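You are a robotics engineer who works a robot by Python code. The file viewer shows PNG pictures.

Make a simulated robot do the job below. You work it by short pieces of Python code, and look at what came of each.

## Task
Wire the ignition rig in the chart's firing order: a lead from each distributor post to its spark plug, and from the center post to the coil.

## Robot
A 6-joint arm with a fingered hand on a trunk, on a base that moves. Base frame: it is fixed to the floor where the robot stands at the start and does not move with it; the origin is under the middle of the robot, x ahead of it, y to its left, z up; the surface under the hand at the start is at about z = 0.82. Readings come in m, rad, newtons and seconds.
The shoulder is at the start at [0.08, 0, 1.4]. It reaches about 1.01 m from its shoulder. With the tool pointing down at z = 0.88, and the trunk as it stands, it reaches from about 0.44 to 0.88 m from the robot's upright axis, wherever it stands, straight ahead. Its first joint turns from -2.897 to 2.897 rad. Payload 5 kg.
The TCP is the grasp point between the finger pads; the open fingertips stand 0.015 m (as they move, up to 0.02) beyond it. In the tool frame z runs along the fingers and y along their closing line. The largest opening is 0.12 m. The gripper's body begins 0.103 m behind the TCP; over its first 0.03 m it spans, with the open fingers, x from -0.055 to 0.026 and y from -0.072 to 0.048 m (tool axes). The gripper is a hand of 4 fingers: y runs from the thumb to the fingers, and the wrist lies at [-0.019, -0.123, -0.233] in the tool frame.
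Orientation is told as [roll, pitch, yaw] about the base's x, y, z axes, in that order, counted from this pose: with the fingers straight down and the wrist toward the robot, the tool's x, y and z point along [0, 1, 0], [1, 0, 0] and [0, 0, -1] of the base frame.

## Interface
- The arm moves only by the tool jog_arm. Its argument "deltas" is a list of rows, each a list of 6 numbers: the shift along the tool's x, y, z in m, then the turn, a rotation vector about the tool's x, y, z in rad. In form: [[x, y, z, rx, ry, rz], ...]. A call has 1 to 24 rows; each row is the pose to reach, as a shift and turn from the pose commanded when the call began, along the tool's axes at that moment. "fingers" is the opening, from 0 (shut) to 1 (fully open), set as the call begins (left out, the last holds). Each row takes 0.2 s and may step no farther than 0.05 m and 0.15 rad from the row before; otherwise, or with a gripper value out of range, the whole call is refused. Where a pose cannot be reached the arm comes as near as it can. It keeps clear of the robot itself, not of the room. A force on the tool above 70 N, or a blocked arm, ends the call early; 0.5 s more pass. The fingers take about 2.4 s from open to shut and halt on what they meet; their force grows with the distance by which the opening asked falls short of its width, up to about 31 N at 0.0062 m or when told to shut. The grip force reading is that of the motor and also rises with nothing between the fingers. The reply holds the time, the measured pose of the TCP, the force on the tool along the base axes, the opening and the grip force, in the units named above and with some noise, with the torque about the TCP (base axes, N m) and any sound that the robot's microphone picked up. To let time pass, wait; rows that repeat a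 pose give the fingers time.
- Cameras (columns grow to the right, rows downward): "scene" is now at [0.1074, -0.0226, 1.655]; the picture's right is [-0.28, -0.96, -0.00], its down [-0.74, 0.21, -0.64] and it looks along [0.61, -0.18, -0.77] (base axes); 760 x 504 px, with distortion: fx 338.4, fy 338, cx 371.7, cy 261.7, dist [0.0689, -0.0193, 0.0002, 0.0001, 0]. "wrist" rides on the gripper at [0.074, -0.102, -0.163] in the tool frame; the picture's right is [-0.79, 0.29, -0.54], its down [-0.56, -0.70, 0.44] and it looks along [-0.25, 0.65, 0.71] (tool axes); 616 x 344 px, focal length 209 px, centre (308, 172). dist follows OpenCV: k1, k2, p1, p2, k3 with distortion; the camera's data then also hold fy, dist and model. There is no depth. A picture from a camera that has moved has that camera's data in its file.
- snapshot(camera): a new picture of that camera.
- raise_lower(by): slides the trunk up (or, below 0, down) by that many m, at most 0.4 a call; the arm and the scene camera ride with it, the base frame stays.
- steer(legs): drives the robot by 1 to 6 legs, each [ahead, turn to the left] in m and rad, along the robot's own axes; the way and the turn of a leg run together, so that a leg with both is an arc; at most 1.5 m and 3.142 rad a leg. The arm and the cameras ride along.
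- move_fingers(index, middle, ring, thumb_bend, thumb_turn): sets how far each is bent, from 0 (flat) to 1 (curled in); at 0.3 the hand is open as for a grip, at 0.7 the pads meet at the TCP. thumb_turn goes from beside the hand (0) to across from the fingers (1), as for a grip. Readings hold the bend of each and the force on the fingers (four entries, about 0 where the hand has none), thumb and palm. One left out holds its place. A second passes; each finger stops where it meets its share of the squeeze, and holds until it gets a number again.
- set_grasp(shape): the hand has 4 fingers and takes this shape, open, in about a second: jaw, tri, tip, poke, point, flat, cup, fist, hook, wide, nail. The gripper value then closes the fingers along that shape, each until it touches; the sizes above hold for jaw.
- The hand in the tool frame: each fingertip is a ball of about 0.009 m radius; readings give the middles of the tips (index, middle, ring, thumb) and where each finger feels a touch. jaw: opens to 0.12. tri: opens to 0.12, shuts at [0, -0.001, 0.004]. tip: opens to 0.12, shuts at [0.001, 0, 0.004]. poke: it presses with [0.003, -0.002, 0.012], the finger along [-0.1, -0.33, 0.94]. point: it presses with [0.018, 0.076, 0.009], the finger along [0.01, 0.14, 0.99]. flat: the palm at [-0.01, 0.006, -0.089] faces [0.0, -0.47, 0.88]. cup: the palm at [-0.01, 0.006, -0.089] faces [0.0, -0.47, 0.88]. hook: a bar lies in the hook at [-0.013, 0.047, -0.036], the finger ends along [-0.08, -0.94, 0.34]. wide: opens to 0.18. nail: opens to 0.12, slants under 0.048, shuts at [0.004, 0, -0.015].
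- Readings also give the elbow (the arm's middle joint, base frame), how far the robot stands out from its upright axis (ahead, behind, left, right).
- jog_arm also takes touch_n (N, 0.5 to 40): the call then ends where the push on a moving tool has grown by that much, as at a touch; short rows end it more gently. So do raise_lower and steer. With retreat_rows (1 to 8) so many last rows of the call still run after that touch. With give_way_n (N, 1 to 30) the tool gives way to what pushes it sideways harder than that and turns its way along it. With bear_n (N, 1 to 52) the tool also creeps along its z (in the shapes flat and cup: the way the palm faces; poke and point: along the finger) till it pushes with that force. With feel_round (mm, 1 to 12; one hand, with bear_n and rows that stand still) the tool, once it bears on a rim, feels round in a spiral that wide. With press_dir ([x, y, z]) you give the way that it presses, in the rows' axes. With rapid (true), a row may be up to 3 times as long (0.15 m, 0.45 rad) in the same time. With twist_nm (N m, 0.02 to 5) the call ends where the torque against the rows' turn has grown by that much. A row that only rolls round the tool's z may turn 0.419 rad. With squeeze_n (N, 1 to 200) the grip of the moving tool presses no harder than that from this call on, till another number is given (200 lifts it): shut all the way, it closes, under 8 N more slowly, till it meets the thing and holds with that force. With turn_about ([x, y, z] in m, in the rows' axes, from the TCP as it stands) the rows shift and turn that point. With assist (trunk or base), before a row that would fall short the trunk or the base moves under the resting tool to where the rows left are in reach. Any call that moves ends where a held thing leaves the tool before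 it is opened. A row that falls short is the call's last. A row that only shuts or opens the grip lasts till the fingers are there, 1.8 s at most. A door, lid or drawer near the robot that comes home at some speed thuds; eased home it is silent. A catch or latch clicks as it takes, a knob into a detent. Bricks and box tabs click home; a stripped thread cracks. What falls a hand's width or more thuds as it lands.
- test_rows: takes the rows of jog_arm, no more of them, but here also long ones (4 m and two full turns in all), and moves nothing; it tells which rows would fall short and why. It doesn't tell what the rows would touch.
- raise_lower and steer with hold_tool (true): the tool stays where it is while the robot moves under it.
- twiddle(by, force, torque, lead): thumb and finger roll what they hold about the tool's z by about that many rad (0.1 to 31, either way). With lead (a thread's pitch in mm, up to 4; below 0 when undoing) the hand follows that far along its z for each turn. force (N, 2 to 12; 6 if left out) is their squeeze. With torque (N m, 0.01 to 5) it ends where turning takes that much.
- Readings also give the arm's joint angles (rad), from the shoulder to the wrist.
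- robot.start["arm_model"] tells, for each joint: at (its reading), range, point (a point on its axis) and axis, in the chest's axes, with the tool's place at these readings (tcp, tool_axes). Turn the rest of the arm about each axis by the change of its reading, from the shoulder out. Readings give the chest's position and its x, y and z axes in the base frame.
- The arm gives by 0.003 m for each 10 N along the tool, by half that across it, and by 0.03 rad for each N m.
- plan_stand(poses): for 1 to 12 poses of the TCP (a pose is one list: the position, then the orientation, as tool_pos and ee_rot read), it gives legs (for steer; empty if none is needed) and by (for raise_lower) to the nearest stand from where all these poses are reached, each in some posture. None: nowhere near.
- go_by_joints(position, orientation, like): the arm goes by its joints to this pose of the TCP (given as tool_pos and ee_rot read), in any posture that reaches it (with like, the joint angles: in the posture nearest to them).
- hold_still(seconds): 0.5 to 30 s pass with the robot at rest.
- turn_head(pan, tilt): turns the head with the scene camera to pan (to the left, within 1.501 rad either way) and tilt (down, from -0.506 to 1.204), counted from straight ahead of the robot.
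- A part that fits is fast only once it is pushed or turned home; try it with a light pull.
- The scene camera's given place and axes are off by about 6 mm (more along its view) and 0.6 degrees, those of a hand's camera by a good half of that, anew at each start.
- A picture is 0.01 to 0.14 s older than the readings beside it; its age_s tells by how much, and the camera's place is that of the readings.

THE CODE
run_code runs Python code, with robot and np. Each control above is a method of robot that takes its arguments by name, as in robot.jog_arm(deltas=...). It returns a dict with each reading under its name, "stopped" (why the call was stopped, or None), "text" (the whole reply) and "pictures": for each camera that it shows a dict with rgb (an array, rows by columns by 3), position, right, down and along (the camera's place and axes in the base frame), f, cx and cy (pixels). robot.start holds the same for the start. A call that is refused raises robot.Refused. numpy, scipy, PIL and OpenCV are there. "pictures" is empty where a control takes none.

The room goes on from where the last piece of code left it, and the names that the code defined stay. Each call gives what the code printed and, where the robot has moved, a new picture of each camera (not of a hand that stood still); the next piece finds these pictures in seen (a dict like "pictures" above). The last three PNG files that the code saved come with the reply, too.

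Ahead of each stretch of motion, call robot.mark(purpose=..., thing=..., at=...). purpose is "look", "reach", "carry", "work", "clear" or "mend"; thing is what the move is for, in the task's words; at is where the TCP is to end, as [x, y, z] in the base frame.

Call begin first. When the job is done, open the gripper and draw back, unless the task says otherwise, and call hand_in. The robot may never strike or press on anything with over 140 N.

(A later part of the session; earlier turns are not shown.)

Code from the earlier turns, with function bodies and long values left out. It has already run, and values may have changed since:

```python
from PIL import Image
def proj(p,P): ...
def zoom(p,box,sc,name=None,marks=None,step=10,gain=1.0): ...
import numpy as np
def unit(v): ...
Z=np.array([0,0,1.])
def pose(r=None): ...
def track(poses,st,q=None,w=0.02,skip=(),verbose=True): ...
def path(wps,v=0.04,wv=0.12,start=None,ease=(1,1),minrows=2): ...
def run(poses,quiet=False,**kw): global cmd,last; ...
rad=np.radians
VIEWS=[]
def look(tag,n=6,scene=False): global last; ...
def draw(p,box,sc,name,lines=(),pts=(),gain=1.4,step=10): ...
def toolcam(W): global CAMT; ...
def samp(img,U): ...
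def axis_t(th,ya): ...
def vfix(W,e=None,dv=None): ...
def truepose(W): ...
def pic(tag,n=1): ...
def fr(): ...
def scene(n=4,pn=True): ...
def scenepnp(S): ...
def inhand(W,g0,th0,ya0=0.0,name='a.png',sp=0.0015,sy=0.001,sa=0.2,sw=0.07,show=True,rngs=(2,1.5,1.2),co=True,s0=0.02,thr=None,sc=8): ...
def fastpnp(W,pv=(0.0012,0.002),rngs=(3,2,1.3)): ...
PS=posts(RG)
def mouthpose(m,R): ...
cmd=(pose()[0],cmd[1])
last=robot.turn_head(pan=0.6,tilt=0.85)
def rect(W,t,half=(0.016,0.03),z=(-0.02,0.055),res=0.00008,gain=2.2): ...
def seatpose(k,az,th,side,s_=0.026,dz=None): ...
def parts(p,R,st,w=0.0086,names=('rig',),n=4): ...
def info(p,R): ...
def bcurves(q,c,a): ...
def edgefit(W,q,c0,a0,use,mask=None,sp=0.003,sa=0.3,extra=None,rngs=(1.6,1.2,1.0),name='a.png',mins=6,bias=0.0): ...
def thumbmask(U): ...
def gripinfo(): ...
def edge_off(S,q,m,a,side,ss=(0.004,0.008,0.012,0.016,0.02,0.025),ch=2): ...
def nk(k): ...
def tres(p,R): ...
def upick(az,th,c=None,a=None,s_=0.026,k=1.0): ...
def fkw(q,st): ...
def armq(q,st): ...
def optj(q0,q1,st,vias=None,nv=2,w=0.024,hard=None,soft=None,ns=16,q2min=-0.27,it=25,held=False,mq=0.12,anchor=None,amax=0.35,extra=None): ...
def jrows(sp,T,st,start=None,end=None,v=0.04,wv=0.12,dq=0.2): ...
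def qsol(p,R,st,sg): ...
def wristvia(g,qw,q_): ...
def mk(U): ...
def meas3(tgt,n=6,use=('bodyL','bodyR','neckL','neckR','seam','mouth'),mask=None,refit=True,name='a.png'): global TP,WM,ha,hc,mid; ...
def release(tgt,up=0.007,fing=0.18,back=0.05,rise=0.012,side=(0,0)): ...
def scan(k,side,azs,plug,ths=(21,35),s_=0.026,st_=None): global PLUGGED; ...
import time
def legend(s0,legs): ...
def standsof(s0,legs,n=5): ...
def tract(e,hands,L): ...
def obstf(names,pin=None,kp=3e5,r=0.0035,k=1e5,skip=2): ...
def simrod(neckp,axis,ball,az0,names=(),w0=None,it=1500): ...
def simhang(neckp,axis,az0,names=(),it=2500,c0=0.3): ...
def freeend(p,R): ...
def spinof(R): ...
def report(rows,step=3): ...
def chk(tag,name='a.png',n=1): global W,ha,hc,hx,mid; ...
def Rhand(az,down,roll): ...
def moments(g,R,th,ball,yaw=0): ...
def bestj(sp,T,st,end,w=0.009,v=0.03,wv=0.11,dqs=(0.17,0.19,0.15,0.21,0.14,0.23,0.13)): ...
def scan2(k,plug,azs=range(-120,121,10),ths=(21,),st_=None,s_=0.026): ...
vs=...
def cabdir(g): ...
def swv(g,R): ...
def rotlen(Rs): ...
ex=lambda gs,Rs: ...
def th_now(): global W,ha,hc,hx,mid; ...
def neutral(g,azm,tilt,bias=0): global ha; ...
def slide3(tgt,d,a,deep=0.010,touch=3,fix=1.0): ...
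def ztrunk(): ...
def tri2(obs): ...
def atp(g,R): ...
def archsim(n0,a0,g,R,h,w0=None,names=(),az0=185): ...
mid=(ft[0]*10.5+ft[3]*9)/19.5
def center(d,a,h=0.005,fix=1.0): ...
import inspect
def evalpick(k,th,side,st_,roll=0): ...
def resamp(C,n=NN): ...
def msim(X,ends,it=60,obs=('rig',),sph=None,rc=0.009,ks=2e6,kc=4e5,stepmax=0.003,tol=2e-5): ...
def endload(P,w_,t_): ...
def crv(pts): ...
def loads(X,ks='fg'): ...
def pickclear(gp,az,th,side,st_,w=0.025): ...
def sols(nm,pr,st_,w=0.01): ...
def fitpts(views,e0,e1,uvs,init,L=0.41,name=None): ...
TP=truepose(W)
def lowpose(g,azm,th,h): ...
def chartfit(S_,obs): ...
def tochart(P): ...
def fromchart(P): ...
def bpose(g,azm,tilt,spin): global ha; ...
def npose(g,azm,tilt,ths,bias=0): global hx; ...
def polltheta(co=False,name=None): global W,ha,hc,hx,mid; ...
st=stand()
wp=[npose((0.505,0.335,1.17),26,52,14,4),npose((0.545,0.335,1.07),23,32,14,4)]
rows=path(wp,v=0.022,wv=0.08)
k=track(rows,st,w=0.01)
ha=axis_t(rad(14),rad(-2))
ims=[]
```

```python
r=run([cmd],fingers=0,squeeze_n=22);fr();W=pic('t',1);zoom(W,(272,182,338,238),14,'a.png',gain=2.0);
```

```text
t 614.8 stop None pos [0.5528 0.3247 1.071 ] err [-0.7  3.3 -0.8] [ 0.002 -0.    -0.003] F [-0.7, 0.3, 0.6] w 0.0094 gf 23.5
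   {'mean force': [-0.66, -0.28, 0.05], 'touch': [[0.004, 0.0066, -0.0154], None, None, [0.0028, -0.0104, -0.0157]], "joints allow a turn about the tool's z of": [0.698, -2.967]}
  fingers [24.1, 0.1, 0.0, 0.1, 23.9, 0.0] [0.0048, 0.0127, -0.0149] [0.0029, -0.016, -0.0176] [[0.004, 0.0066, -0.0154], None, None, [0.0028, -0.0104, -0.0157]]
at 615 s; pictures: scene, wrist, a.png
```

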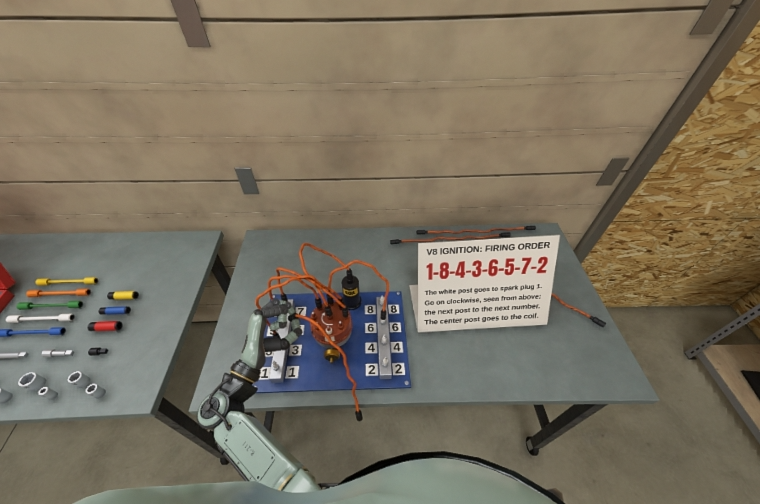

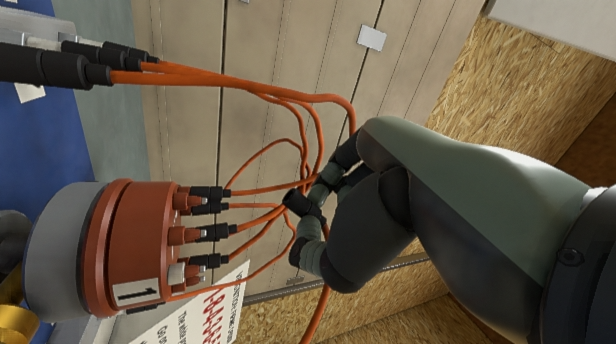

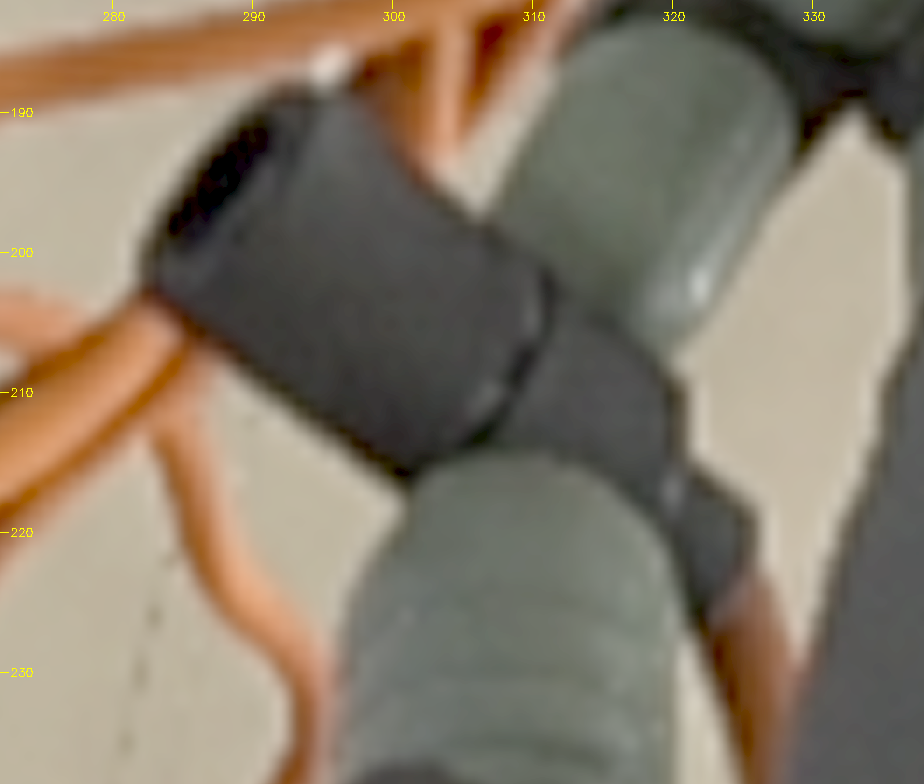

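```python
hx=np.array([0.0105,-0.001,-0.015,rad(-10),0.0]);ft=np.array(last['fingertips']);mid=(ft[0]*10.5+ft[3]*9)/19.5
t0=time.time();hc,ha,hx=inhand(W,hx[:3],hx[3],hx[4],co=False,rngs=(3,2,1.5,1.2),name='a.png',sa=0.5);gripinfo();print(time.time()-t0)
def lean(R,th):
    a_=R@axis_t(rad(th),0);n_=unit(np.cross(a_,Z));return 'th %.0f: azm %.0f tilt %.0f drive %.2f'%(th,np.degrees(np.arctan2(a_[1],a_[0])),np.degrees(np.arccos(-a_[2])),n_@R[:,1])
for th in(14,0,-10,-20): print(lean(cmd[1],th))
for th in(-20,-10,0,10): print(th,parts(*seatpose('P2',-55,th,-1),st,names=('rig','board','cab_d'),n=5))
for azm,tilt,b in((45,45,20),(40,45,25),(50,40,25)):
    pr=npose((0.525,0.335,1.085),azm,tilt,-20,b);print(info(*pr),[lean(pr[1],t) for t in(-20,-5,10)]);sols('',pr,st)
```

```text
inhand pt [ 12.3  -1.1 -14. ] th -7.6 yaw 0.9 sd [0.18 0.3  0.43] [0.6 0.5] mouth [ 32.1  -0.8 -16.6] n 41 7 rms 0.14
s 28.0 off [ 0.4 -0.7  3.3] theta -7.6 yaw 0.9
0.5175938606262207
th 14: azm 23 tilt 32 drive -0.07
th 0: azm 49 tilt 34 drive 0.30
th -10: azm 64 tilt 38 drive 0.51
th -20: azm 77 tilt 44 drive 0.64
-20 [('rig:thumb', -1), ('rig:ttip', 5), ('rig:itip', 6), ('rig:index', 10), ('cab_d:palm', 12)]
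-10 [('rig:thumb', 1), ('rig:ttip', 5), ('rig:itip', 6), ('rig:index', 10), ('cab_d:palm', 16)]
0 [('rig:thumb', 3), ('rig:ttip', 6), ('rig:itip', 6), ('rig:index', 10), ('cab_d:palm', 19)]
10 [('rig:thumb', 4), ('rig:ttip', 6), ('rig:itip', 7), ('rig:index', 11), ('cab_d:palm', 20)]
boot azm 30 tilt 51 | fingers az -46 down -28 ['th -20: azm 45 tilt 45 drive -0.34', 'th -5: azm 27 tilt 52 drive -0.53', 'th 10: azm 12 tilt 61 drive -0.65']
 [([-1.33, 0.39, 0.37, -2.64, -1.84, 1.42], 0.17), ([-1.33, 0.39, 0.37, 0.5, 1.84, -1.72], 0.17)] [(0.0254, 'rig', 'cam'), (0.0464, 'board', 'cam'), (0.0637, 'cab_d', 'index')]
boot azm 26 tilt 52 | fingers az -47 down -32 ['th -20: azm 40 tilt 45 drive -0.42', 'th -5: azm 23 tilt 53 drive -0.59', 'th 10: azm 9 tilt 62 drive -0.69']
 [] [(0.0241, 'rig', 'cam'), (0.0419, 'board', 'cam'), (0.0634, 'cab_d', 'index')]
boot azm 35 tilt 47 | fingers az -34 down -31 ['th -20: azm 50 tilt 40 drive -0.42', 'th -5: azm 32 tilt 48 drive -0.62', 'th 10: azm 18 tilt 58 drive -0.73']
 [([-1.25, 0.22, 0.67, -2.85, -1.61, 1.46], 0.01), ([-1.25, 0.22, 0.67, 0.29, 1.61, -1.68], 0.4)] [(0.0444, 'board', 'cam'), (0.0489, 'rig', 'cam'), (0.0687, 'cab_d', 'index')]
at 615 s; pictures: a.png
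```

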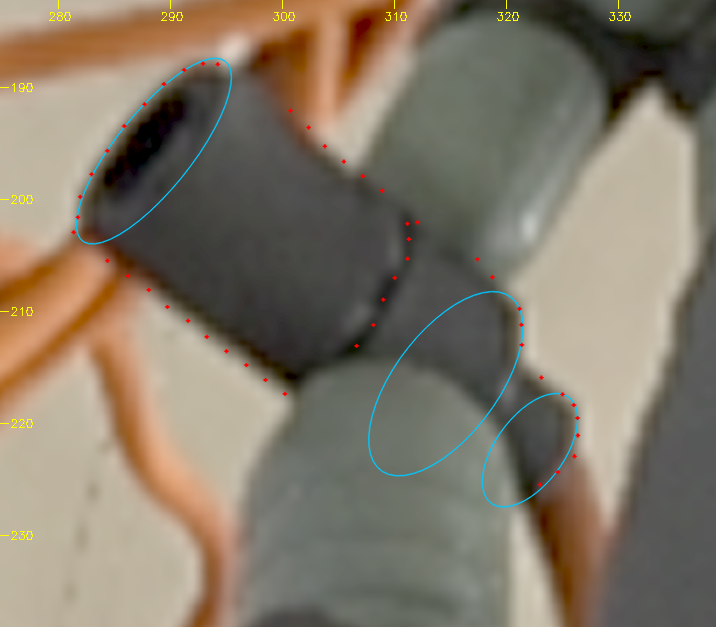

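```python
pr=npose((0.52,0.325,1.095),45,44,-13,22);print(info(*pr),[lean(pr[1],t) for t in(-13,0,10)]);sols('',pr,st)
rows=path([pr],v=0.03,wv=0.12);k=track(rows,st,w=0.01)
assert k['dq']<0.28 and k['margin']>0.05 and k['worst'][0][0]>0.015
robot.mark(purpose="mend",thing="boot of plug 4's lead, swivelled in the pinch",at=list(map(float,pr[0])))
r=run(rows,fingers=0,squeeze_n=17);hx[3]=rad(-12)
for i in range(8):
    th=polltheta()
    if th>2 or (hc-mid)@ha>0.030: break
    hx[3]+=rad(3);run([cmd]*2,quiet=True)
polltheta(name='a.png')
```

```text
boot azm 39 tilt 47 | fingers az -38 down -25 ['th -13: azm 45 tilt 44 drive -0.37', 'th 0: azm 29 tilt 50 drive -0.54', 'th 10: azm 19 tilt 56 drive -0.63']
 [([-1.31, 0.13, 0.89, -2.69, -1.49, 1.39], 0.18), ([-1.31, 0.13, 0.89, 0.46, 1.49, -1.75], 0.4)] [(0.0589, 'rig', 'cam'), (0.064, 'board', 'cam'), (0.071, 'cab_d', 'index')]
rows 8 joint margin 0.18 (7, 4) max dq 0.15 end q [-1.31  0.13  0.    0.89 -2.69 -1.49  1.39] 
 clear [(0.0258, 'cab_d', 'index', 0), (0.0589, 'rig', 'cam', 7), (0.0595, 'cab_c', 'index', 0), (0.064, 'board', 'cam', 7), (0.0694, 'table', 'cam', 7), (0.0769, 'cab_e', 'index', 0)]
t 617.0 stop None pos [0.5276 0.3184 1.103 ] err [-1.2  2.2 -2.3] [-0.005 -0.002 -0.001] F [-1.0, -0.8, -0.2] w 0.0094 gf 8.3
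   {'touch': [[0.0047, 0.0073, -0.0155], None, None, [0.0028, -0.0099, -0.0158]], "joints allow a turn about the tool's z of": [0.349, -3.316]}
t 617.0 theta -3.9 yaw 1.9 s 27.9 [ 0.3 -0.1  4.2] gf 8.3 w 0.0094 [[0.0047, 0.0073, -0.0155], None, None, [0.0028, -0.0099, -0.0158]]
t 617.9 theta 0.1 yaw 1.4 s 28.2 [-0.   0.6  4.4] gf 8.1 w 0.0094 [[0.0044, 0.0073, -0.015], None, None, [0.0023, -0.0096, -0.0154]]
t 618.6 theta 3.8 yaw 1.0 s 28.4 [-0.3  0.4  3.9] gf 7.6 w 0.0097 [[0.0054, 0.0068, -0.0143], None, None, [0.0021, -0.0101, -0.0159]]
t 618.6 theta 5.6 yaw 1.5 s 28.5 [-0.4  0.4  3.8] gf 7.6 w 0.0097 [[0.0054, 0.0068, -0.0143], None, None, [0.0021, -0.0101, -0.0159]]
at 619 s; pictures: scene, wrist, a.png
```

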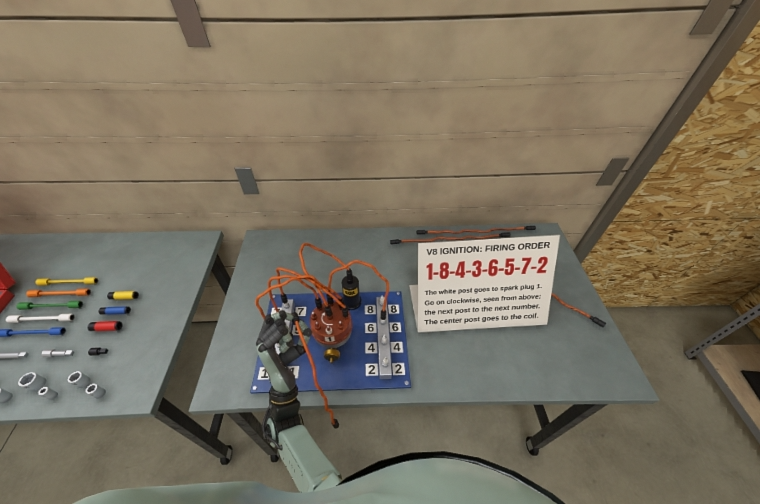

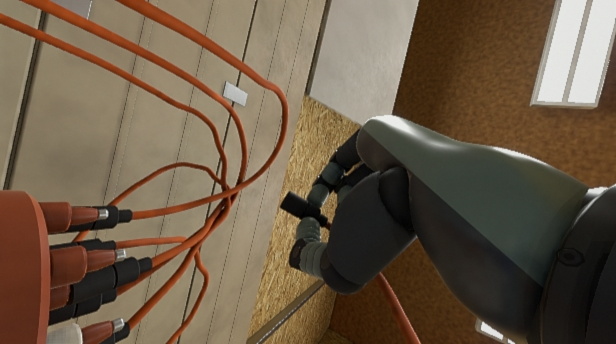

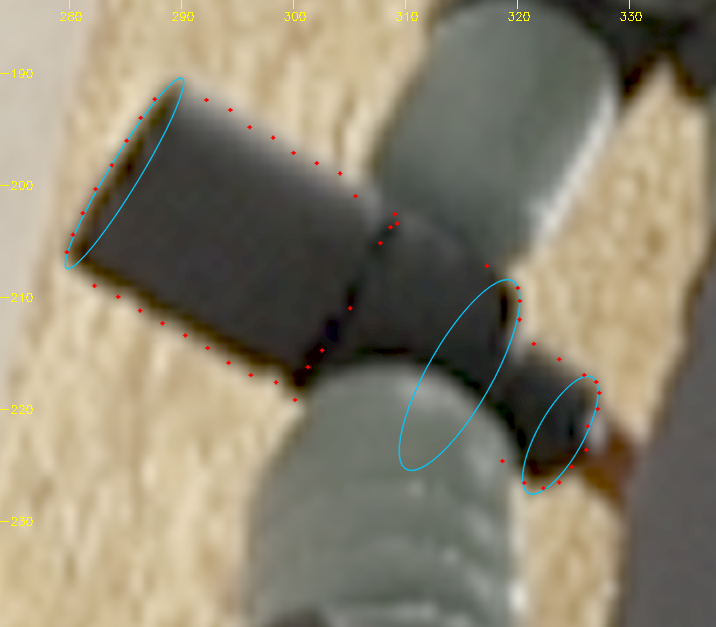

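```python
AXP=np.array([0.0037,-0.0015,-0.0146])
def meas4(tgt,n=2,use=('bodyL','bodyR','neckL','neckR','seam','mouth'),mask=None,name='a.png',rngs=(2,1.5,1.2,1.0),pnp=True):
    global hc,ha,TP,WM,mid,hx
    W=look('m4'+tgt,n);WM=W;nn=fastpnp(W) if pnp else 0;TP=truepose(W);mid=AXP.copy()
    def ex(c,a):
        e=c-a*((c-AXP)@a)-AXP;return [e[1]/0.0006,(e@np.cross(a,[0,1,0]))/0.001]
    hc,ha=edgefit(W,toolcam(W),hc,ha,use,mask=mask or thumbmask,extra=ex,rngs=rngs,name=name);gripinfo()
    hx=np.r_[hc-ha*0.02,np.arctan2(ha[2],ha[0]),np.arcsin(ha[1])]
    m=TP[0]+TP[1]@hc;a=TP[1]@ha;d=m-PS[tgt];pr,Rr=pose();los=unit((PS[tgt]-vfix(W)['position'])*[1,1,0])
    print('pnp',nn,'true-cmd',np.round((TP[0]-cmd[0])*1000,1),'true-read',np.round((TP[0]-pr)*1000,1),'| mouth-tip',np.round(d*1000,1),'lat %.1f along %.1f'%(d@np.cross(los,Z)*1000,d@los*1000),'axis',np.round(a,2),'tilt %.1f'%np.degrees(np.arccos(-a[2])))
    Image.fromarray(rect(W,PS[tgt],z=(-0.03,0.05))).save('c.png')
    return d,a
hx[3]=rad(10);th=polltheta()
assert 0<th<32
pr=npose((0.55,0.335,1.07),20,31,th+3,9);rows=path([pr],v=0.03,wv=0.12)
robot.mark(purpose="carry",thing="boot of plug 4's lead, to its distributor post",at=list(map(float,PS['P2']+[0,0,0.04])))
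r=run(rows,fingers=0,squeeze_n=24);hx[3]+=rad(3);th=polltheta();print(lean(cmd[1],th))
assert 0<th<35
s_=(hc-mid)@ha;ha=axis_t(rad(th),0);hc=AXP+ha*s_
R1=npose((0,0,0),22,20,th,9)[1];R2=npose((0,0,0),24,9,th,9)[1]
rows=path([mouthpose(PS['P2']+[-0.02,0.004,0.03],R1),mouthpose(PS['P2']+[0.0005,-0.003,0.012],R2)],v=0.018,wv=0.08)
k=track(rows,st,w=0.009)
assert k['dq']<0.28 and k['margin']>0.05 and k['worst'][0][0]>0.004
r=run(rows);fr();d,a=meas4('P2',mask=mk)
```

```text
t 618.6 theta 6.5 yaw 0.8 s 28.5 [-0.4  0.4  3.8] gf 7.6 w 0.0097 [[0.0054, 0.0068, -0.0143], None, None, [0.0021, -0.0101, -0.0159]]
t 624.0 stop None pos [0.5573 0.3235 1.0729] err [-0.9  1.9 -0.6] [ 0.003 -0.003 -0.004] F [1.7, 0.4, -0.3] w 0.0093 gf 23.7
   {'touch': [[0.0062, 0.0068, -0.015], None, None, [0.0036, -0.0102, -0.0159]], "joints allow a turn about the tool's z of": [0.524, -2.793]}
t 624.0 theta 2.2 yaw -4.6 s 28.4 [-0.2 -0.3  4.7] gf 23.7 w 0.0093 [[0.0062, 0.0068, -0.015], None, None, [0.0036, -0.0102, -0.0159]]
th 2: azm 34 tilt 31 drive 0.06
rows 8 joint margin 0.50 (2, 1) max dq 0.07 end q [-1.34  0.25  0.    1.03 -1.82 -1.12  0.51] 
 clear [(0.0143, 'cab_d', 'index', 7), (0.0213, 'rig', 'itip', 7), (0.0224, 'cab_a', 'ttip', 7), (0.041, 'cab_c', 'curl', 7), (0.0448, 'cab_e', 'ttip', 7), (0.052, 'cab_b', 'itip', 7)]
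t 626.4 stop None pos [0.6145 0.2948 1.0265] err [-1.4  1.9 -0.2] [ 0.    -0.005 -0.002] F [0.7, 0.7, -0.4] w 0.0097 gf 11.6
   {'touch': [[0.0065, 0.0064, -0.0143], None, None, [0.0039, -0.0092, -0.017]], "joints allow a turn about the tool's z of": [0.524, -1.92]}
  fingers [11.7, 0.0, 0.0, 0.1, 11.2, 0.0] [0.0051, 0.0135, -0.015] [0.0051, -0.0169, -0.0163] [[0.0065, 0.0064, -0.0143], None, None, [0.0039, -0.0092, -0.017]]
mouth [31.1  3.1 -6.4] axis [0.962 0.17  0.214] sd [0.4 0.5 0.8] [1.1 2.8] {'bodyL': (18, -0.02), 'bodyR': (4, 0.09), 'neckL': (3, 0.21), 'seam': (9, -0.06)}
s 28.9 off [-0.4 -0.3  2. ] theta 12.6 yaw 9.8
pnp (63, 0.21995876865018224) true-cmd [-0.3  2.4  0.2] true-read [1.1 0.5 0.4] | mouth-tip [ 8.  -4.1 13.8] lat 0.2 along 9.0 axis [ 0.38  0.   -0.93] tilt 22.3
at 627 s; pictures: scene, wrist, a.png, c.png
```

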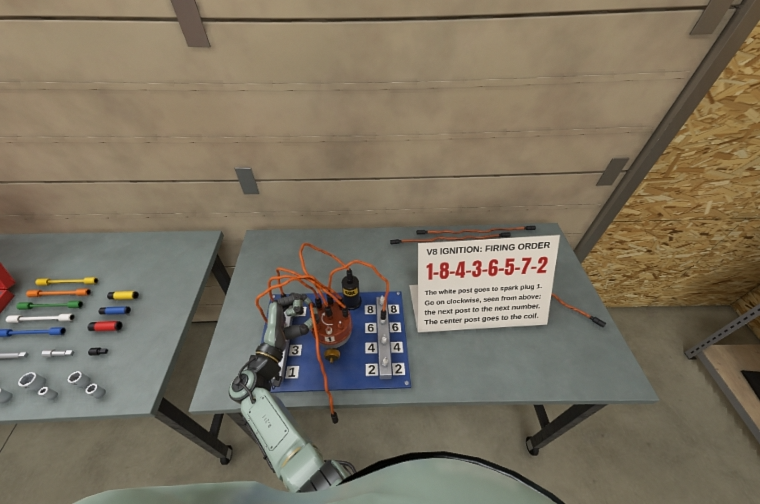

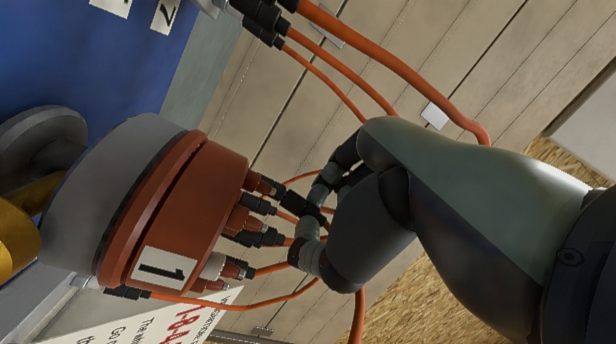

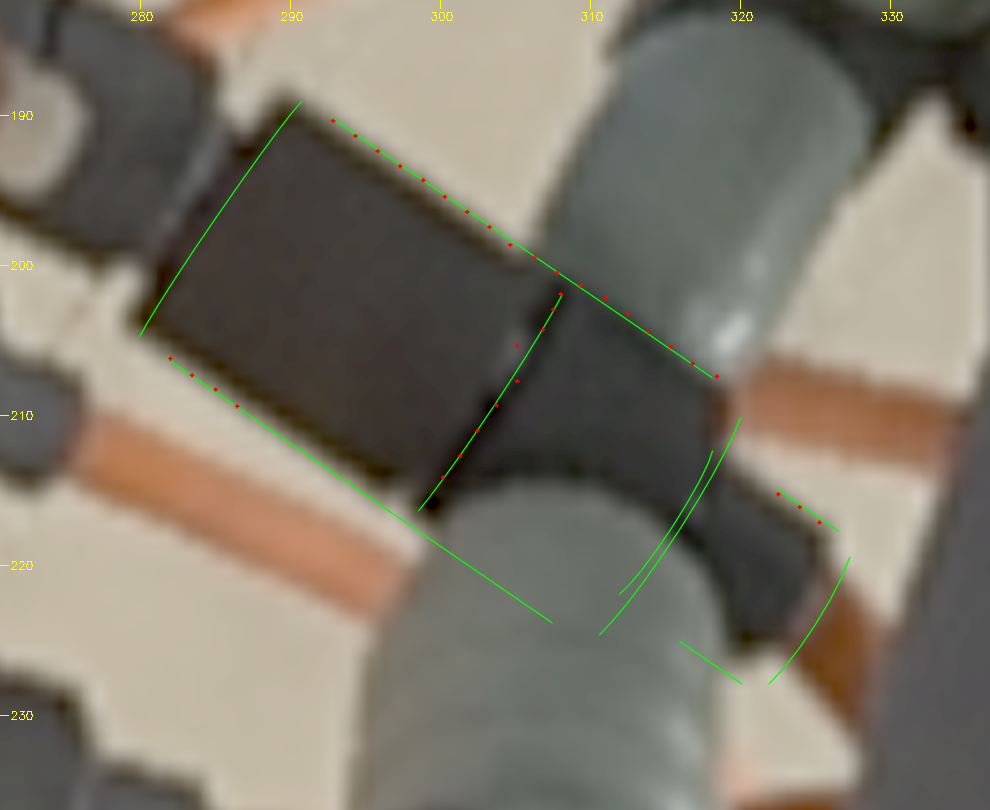

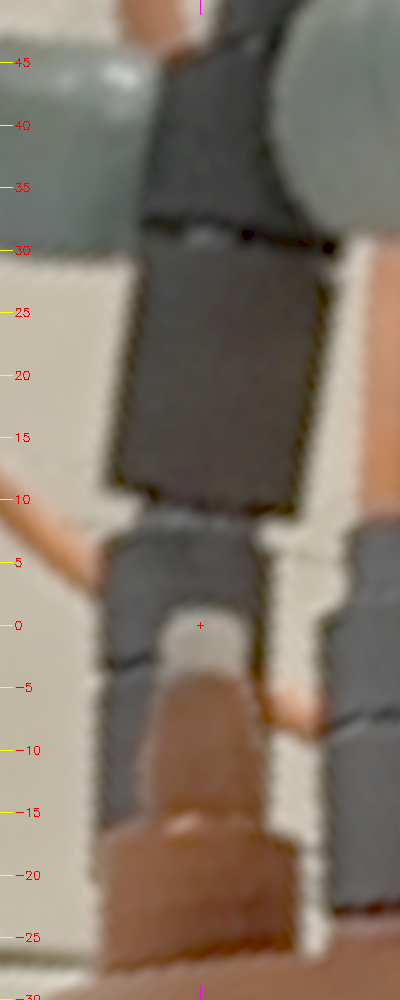

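```python
Wn=look('z',4);Sx=scene(3)
def stretch(p,box,sc,lo,hi):
    im=np.clip((p['rgb'].astype(float)-lo)/(hi-lo),0,1)*255;return zoom(im.astype(np.uint8),box,sc)
Image.fromarray(np.hstack([stretch(Wn,(272,182,332,232),14,0,70),stretch(VIEWS[-4],(272,182,332,232),14,0,70)])).save('a.png');print(VIEWS[-4]['tag'],VIEWS[-4]['last']['t'])
scenepnp(Sx);q=vfix(Sx);m=TP[0]+TP[1]@hc;g=TP[0]+TP[1]@AXP
draw(Sx,(280,280,350,340),14,'b.png',pts=[(proj(q,np.array([m,g,PS['P2']])),(0,255,0))],gain=1.5);
```

```text
t 618.6
at 630 s; pictures: a.png, b.png
```

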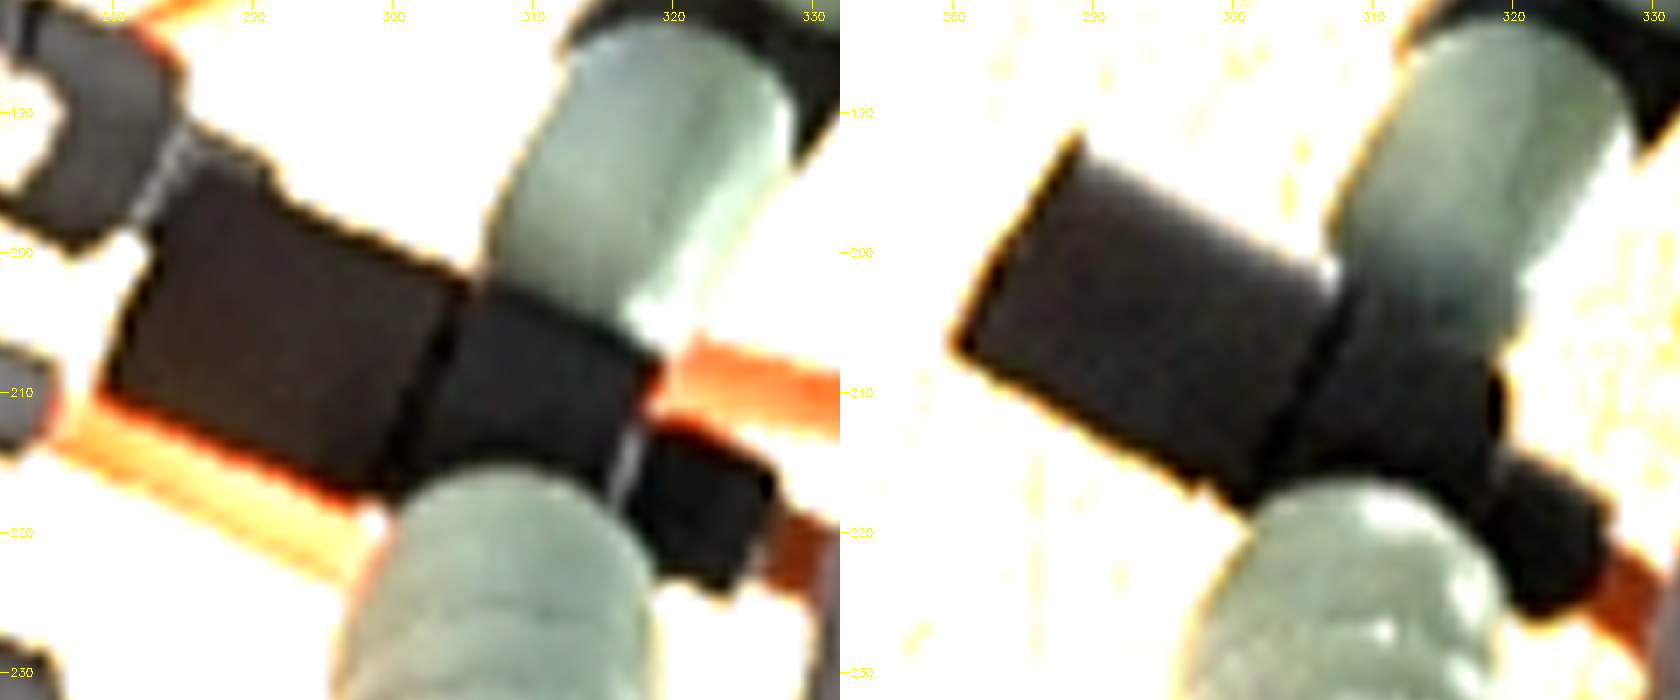

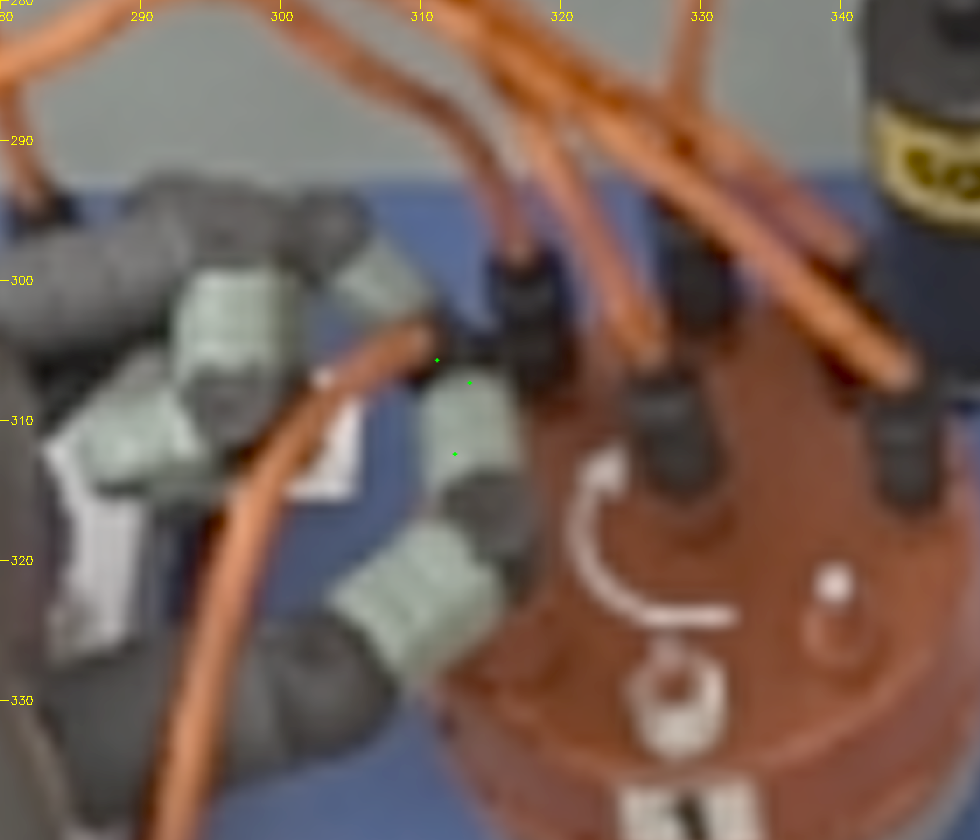

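```python
sel=[v for v in VIEWS[-22:]];print([(i,v['tag'],v['last']['t']) for i,v in enumerate(sel)])
def byt(t,tag=None): return [v for v in VIEWS if abs(v['last']['t']-t)<0.05 and (tag is None or v['tag']==tag)][0]
vs=[byt(595.3),byt(598.8),byt(601.6),byt(605.0),byt(605.0,'m3P2'),byt(614.8),byt(617.0),byt(617.9),byt(618.6),byt(624.0),byt(626.4,'m4P2'),Wn]
ims=[stretch(v,(274,184,330,230),8,0,130) for v in vs]
Image.fromarray(np.vstack([np.hstack(ims[i:i+4]) for i in(0,4,8)])).save('a.png')
```

```text
[(0, 'E0', 573.9), (1, 'hovE', 576.8), (2, 'grip', 581.2), (3, 'gripE', 581.2), (4, 'dragE', 583.8), (5, 'd1', 583.8), (6, 'upE', 588.3), (7, 't', 592.8), (8, 't', 595.3), (9, 't', 598.8), (10, 't', 601.6), (11, 't', 605.0), (12, 'm3P2', 605.0), (13, 't', 614.8), (14, 't', 617.0), (15, 't', 617.9), (16, 't', 618.6), (17, 't', 618.6), (18, 't', 618.6), (19, 't', 624.0), (20, 'm4P2', 626.4), (21, 'z', 626.4)]
Traceback (most recent call last):
  File "code366", line 3, in <module>
    vs=[byt(595.3),byt(598.8),byt(601.6),byt(605.0),byt(605.0,'m3P2'),byt(614.8),byt(617.0),byt(617.9),byt(618.6),byt(624.0),byt(626.4,'m4P2'),Wn]
        ~~~^^^^^^^
  File "code366", line 2, in byt
    def byt(t,tag=None): return [v for v in VIEWS if abs(v['last']['t']-t)<0.05 and (tag is None or v['tag']==tag)][0]
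                                                         ~~~~~~~~~^^^^^
KeyError: 't'
at 630 s; pictures: none, as the robot has not moved
```

```python
vs=[sel[i] for i in(8,9,10,11,12,13,14,15,18,19,20,21)]
ims=[stretch(v,(274,184,330,230),8,0,130) for v in vs]
Image.fromarray(np.vstack([np.hstack(ims[i:i+4]) for i in(0,4,8)])).save('a.png');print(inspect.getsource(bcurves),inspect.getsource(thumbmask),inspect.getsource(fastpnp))
```

```text
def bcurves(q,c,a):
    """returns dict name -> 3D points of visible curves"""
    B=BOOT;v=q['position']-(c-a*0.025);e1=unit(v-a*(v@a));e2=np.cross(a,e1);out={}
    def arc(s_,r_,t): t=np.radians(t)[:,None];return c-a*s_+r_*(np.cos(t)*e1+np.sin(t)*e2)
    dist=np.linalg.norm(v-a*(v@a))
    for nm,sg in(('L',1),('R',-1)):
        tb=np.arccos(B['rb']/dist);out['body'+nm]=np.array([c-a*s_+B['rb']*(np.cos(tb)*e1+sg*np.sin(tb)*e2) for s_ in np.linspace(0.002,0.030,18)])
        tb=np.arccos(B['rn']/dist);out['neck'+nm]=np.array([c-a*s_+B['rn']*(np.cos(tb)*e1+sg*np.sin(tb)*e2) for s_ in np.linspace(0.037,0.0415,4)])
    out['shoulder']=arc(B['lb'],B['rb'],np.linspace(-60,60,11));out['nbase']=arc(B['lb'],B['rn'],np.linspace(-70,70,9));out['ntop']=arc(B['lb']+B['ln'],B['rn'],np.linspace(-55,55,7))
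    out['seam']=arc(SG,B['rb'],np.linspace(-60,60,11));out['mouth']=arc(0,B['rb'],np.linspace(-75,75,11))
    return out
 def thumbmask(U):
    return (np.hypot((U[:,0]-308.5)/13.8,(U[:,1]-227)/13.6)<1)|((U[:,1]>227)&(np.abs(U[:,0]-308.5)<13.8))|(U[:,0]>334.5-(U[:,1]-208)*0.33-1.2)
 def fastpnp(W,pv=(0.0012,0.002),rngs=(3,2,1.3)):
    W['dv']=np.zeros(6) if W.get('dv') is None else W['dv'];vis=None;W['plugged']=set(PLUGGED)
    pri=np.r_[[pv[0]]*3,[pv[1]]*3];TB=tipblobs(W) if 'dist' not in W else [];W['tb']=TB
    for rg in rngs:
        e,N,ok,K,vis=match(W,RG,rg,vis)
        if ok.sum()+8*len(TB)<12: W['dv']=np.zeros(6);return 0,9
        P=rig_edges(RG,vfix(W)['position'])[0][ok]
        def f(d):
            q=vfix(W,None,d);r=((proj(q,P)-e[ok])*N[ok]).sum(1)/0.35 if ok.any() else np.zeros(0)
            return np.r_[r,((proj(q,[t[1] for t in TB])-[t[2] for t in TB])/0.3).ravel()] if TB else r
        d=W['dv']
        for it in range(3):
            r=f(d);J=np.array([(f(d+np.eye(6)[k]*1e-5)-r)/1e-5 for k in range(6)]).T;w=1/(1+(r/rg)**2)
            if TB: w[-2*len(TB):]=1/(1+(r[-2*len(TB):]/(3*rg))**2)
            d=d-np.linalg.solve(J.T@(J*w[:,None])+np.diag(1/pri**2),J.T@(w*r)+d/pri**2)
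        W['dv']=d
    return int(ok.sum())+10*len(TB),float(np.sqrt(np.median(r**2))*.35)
at 630 s; pictures: a.png
```

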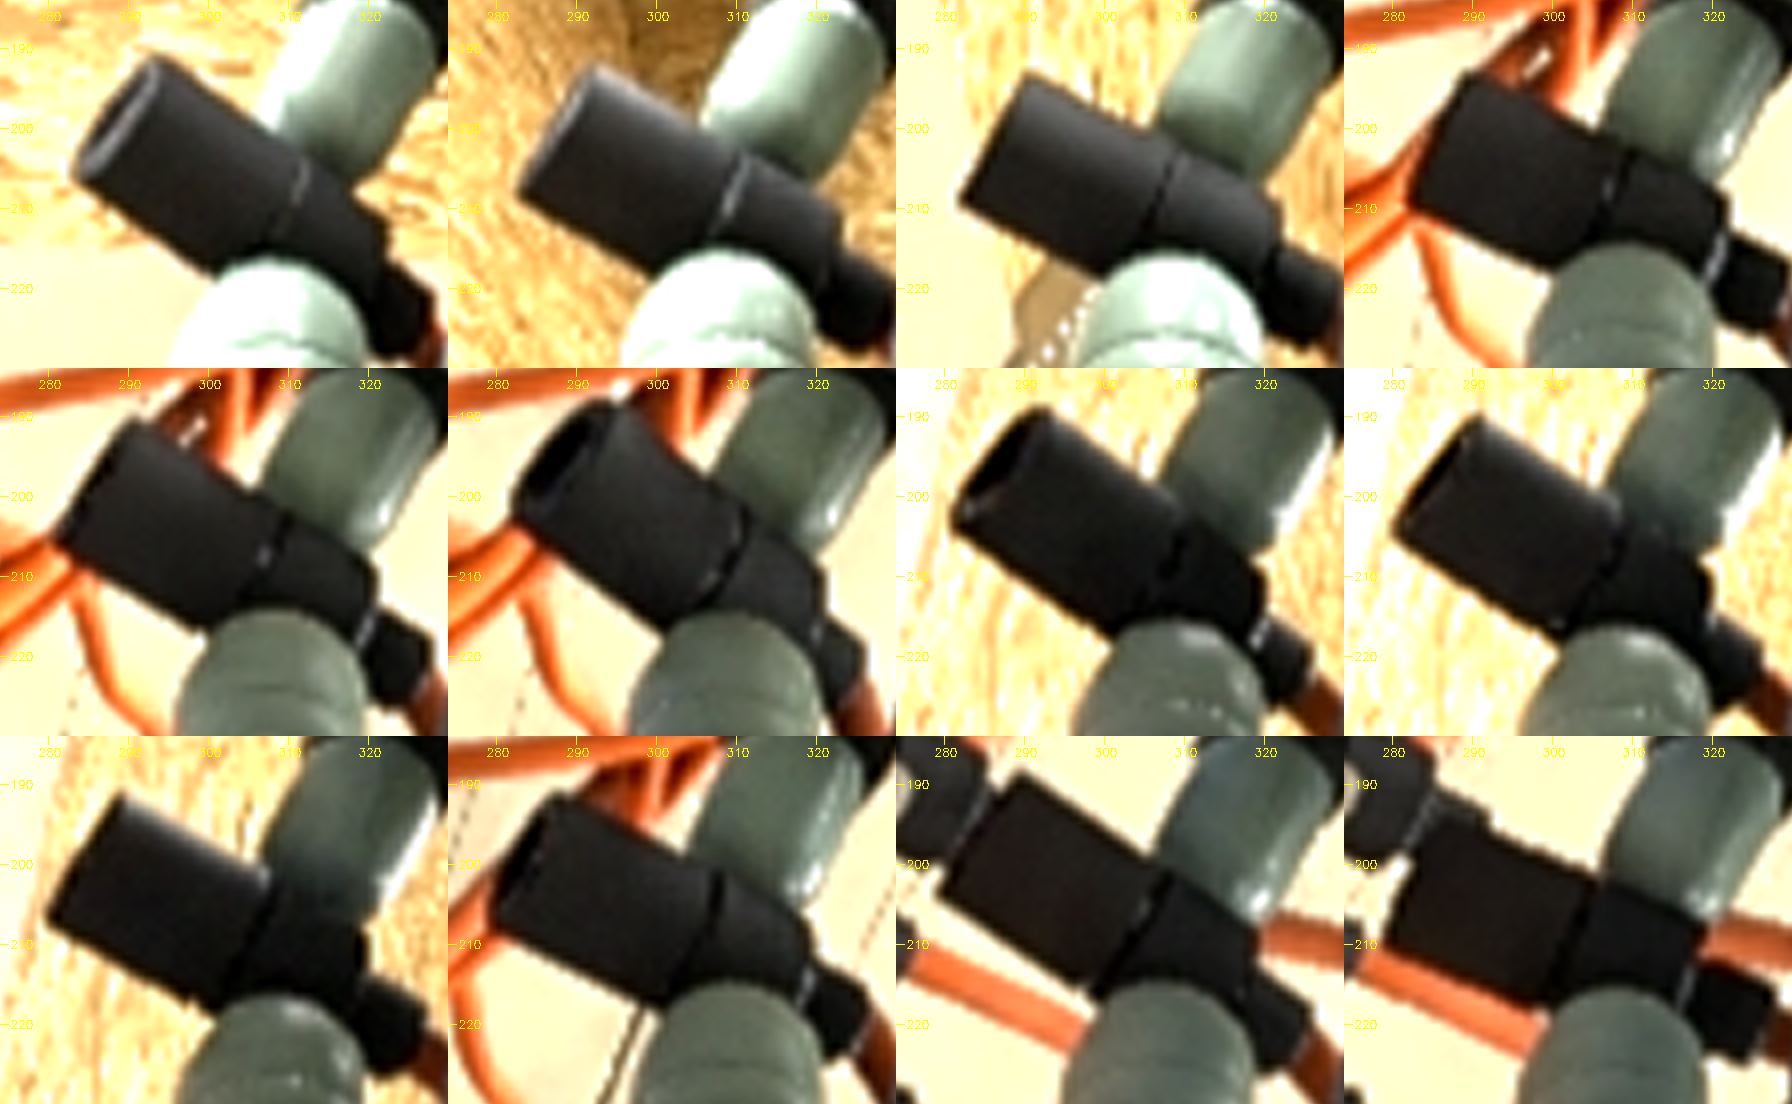

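```python
import io,contextlib
def seed(W,ths=np.arange(-16,50,2.),ss=np.arange(0.022,0.0335,0.001),yaw=0):
    q=toolcam(W);G=255*(W['rgb'].astype(float).mean(2)/255)**0.5;best=None
    for th in ths:
        a=axis_t(rad(th),rad(yaw));C=bcurves(q,AXP+a*0.028,a);sc=0
        for k in('bodyL','bodyR'):
            U=proj(q,C[k][:11]);n=unit(U[5]-proj(q,AXP+a*0.018));ok=~thumbmask(U)
            if ok.any(): sc+=np.clip(samp(G,U+n*0.9)-samp(G,U-n*1.6),-10,30)[ok].sum()
        if best is None or sc>best[0]: best=(sc,th)
    a=axis_t(rad(best[1]),rad(yaw));b2=None;dn=unit(proj(q,AXP+a*0.02)-proj(q,AXP))
    for s_ in np.arange(0.022,0.0335,0.0005):
        C=bcurves(q,AXP+a*s_,a);U=proj(q,C['seam'][2:-2]);ok=~thumbmask(U);v=np.abs(2*samp(G,U)-samp(G,U+dn*1.5)-samp(G,U-dn*1.5))[ok].mean()
        U=proj(q,C['mouth']);v+=0.5*np.clip(samp(G,U+dn*1.2)-samp(G,U-dn*1.2),0,30).mean()
        if b2 is None or v>b2[0]: b2=(v,s_)
    return AXP+a*b2[1],a
def qfit(W,y0=0,ys=6,name=None,use=('bodyL','bodyR','neckL','neckR','seam','mouth'),mask=None):
    c,a=seed(W)
    def ex(c,a):
        e=c-a*((c-AXP)@a)-AXP;return [e[1]/0.0006,(e@np.cross(a,[0,1,0]))/0.001,(np.degrees(np.arcsin(a[1]))-y0)/ys]
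    with contextlib.redirect_stdout(io.StringIO()): c,a=edgefit(W,toolcam(W),c,a,use,mask=mask or thumbmask,extra=ex,rngs=(1.8,1.3,1.0),name=name)
    s_=(c-AXP)@a;print('theta %.1f yaw %.1f s %.1f'%(np.degrees(np.arctan2(a[2],a[0])),np.degrees(np.arcsin(a[1])),s_*1000),'off',np.round((c-a*s_-AXP)*1000,1),'mouth',np.round(c*1000,1));return c,a
ims=[]
for v in vs:
    t0=time.time();print(v['last']['t'],v['last']['grasp_force'],end=' ');c_,a_=qfit(v);q_=toolcam(v);C=bcurves(q_,c_,a_)
    ims.append(draw(v,(274,184,330,230),8,None,lines=[(proj(q_,C[k]),(0,255,0)) for k in C],gain=1.8))
print(time.time()-t0)
Image.fromarray(np.vstack([np.hstack(ims[i:i+4]) for i in(0,4,8)])).save('a.png')
```

```text
595.3 5.1 theta 2.5 yaw 5.8 s 24.9 off [-0.1 -0.1  3. ] mouth [ 28.4   0.9 -10.5]
598.8 5.2 theta 9.5 yaw 2.6 s 25.7 off [-0.2 -0.3  1.4] mouth [28.7 -0.6 -8.9]
601.6 11.0 theta 16.0 yaw 4.5 s 26.6 off [-0.6  0.   2.2] mouth [28.6  0.6 -5.1]
605.0 19.0 theta 20.8 yaw 5.3 s 26.9 off [-0.  -0.5  0.2] mouth [28.7  0.5 -4.9]
605.0 19.0 theta 16.6 yaw 9.5 s 26.5 off [-0.1 -0.5  0.8] mouth [28.6  2.3 -6.3]
614.8 23.5 theta -7.5 yaw 1.1 s 28.7 off [0.2 0.1 1.5] mouth [ 32.3  -0.8 -16.9]
617.0 8.3 theta 1.2 yaw 5.8 s 27.3 off [-0.1  0.   2.9] mouth [ 30.8   1.3 -11.2]
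617.9 8.1 theta 11.9 yaw 7.9 s 27.2 off [-0.4 -0.1  2.1] mouth [29.7  2.1 -6.9]
618.6 7.6 theta 19.2 yaw 4.0 s 28.6 off [-0.2  0.2  0.5] mouth [30.5  0.7 -4.7]
624.0 23.7 theta 14.9 yaw 3.8 s 27.8 off [-0.3 -0.1  1.1] mouth [30.2  0.2 -6.4]
626.4 11.6 theta 11.8 yaw 9.3 s 30.3 off [-0.4 -0.3  1.9] mouth [32.6  3.1 -6.6]
626.4 11.6 theta 24.3 yaw 4.4 s 29.3 off [-0.4 -0.4  1. ] mouth [29.9  0.3 -1.5]
0.26422762870788574
at 630 s; pictures: a.png
```

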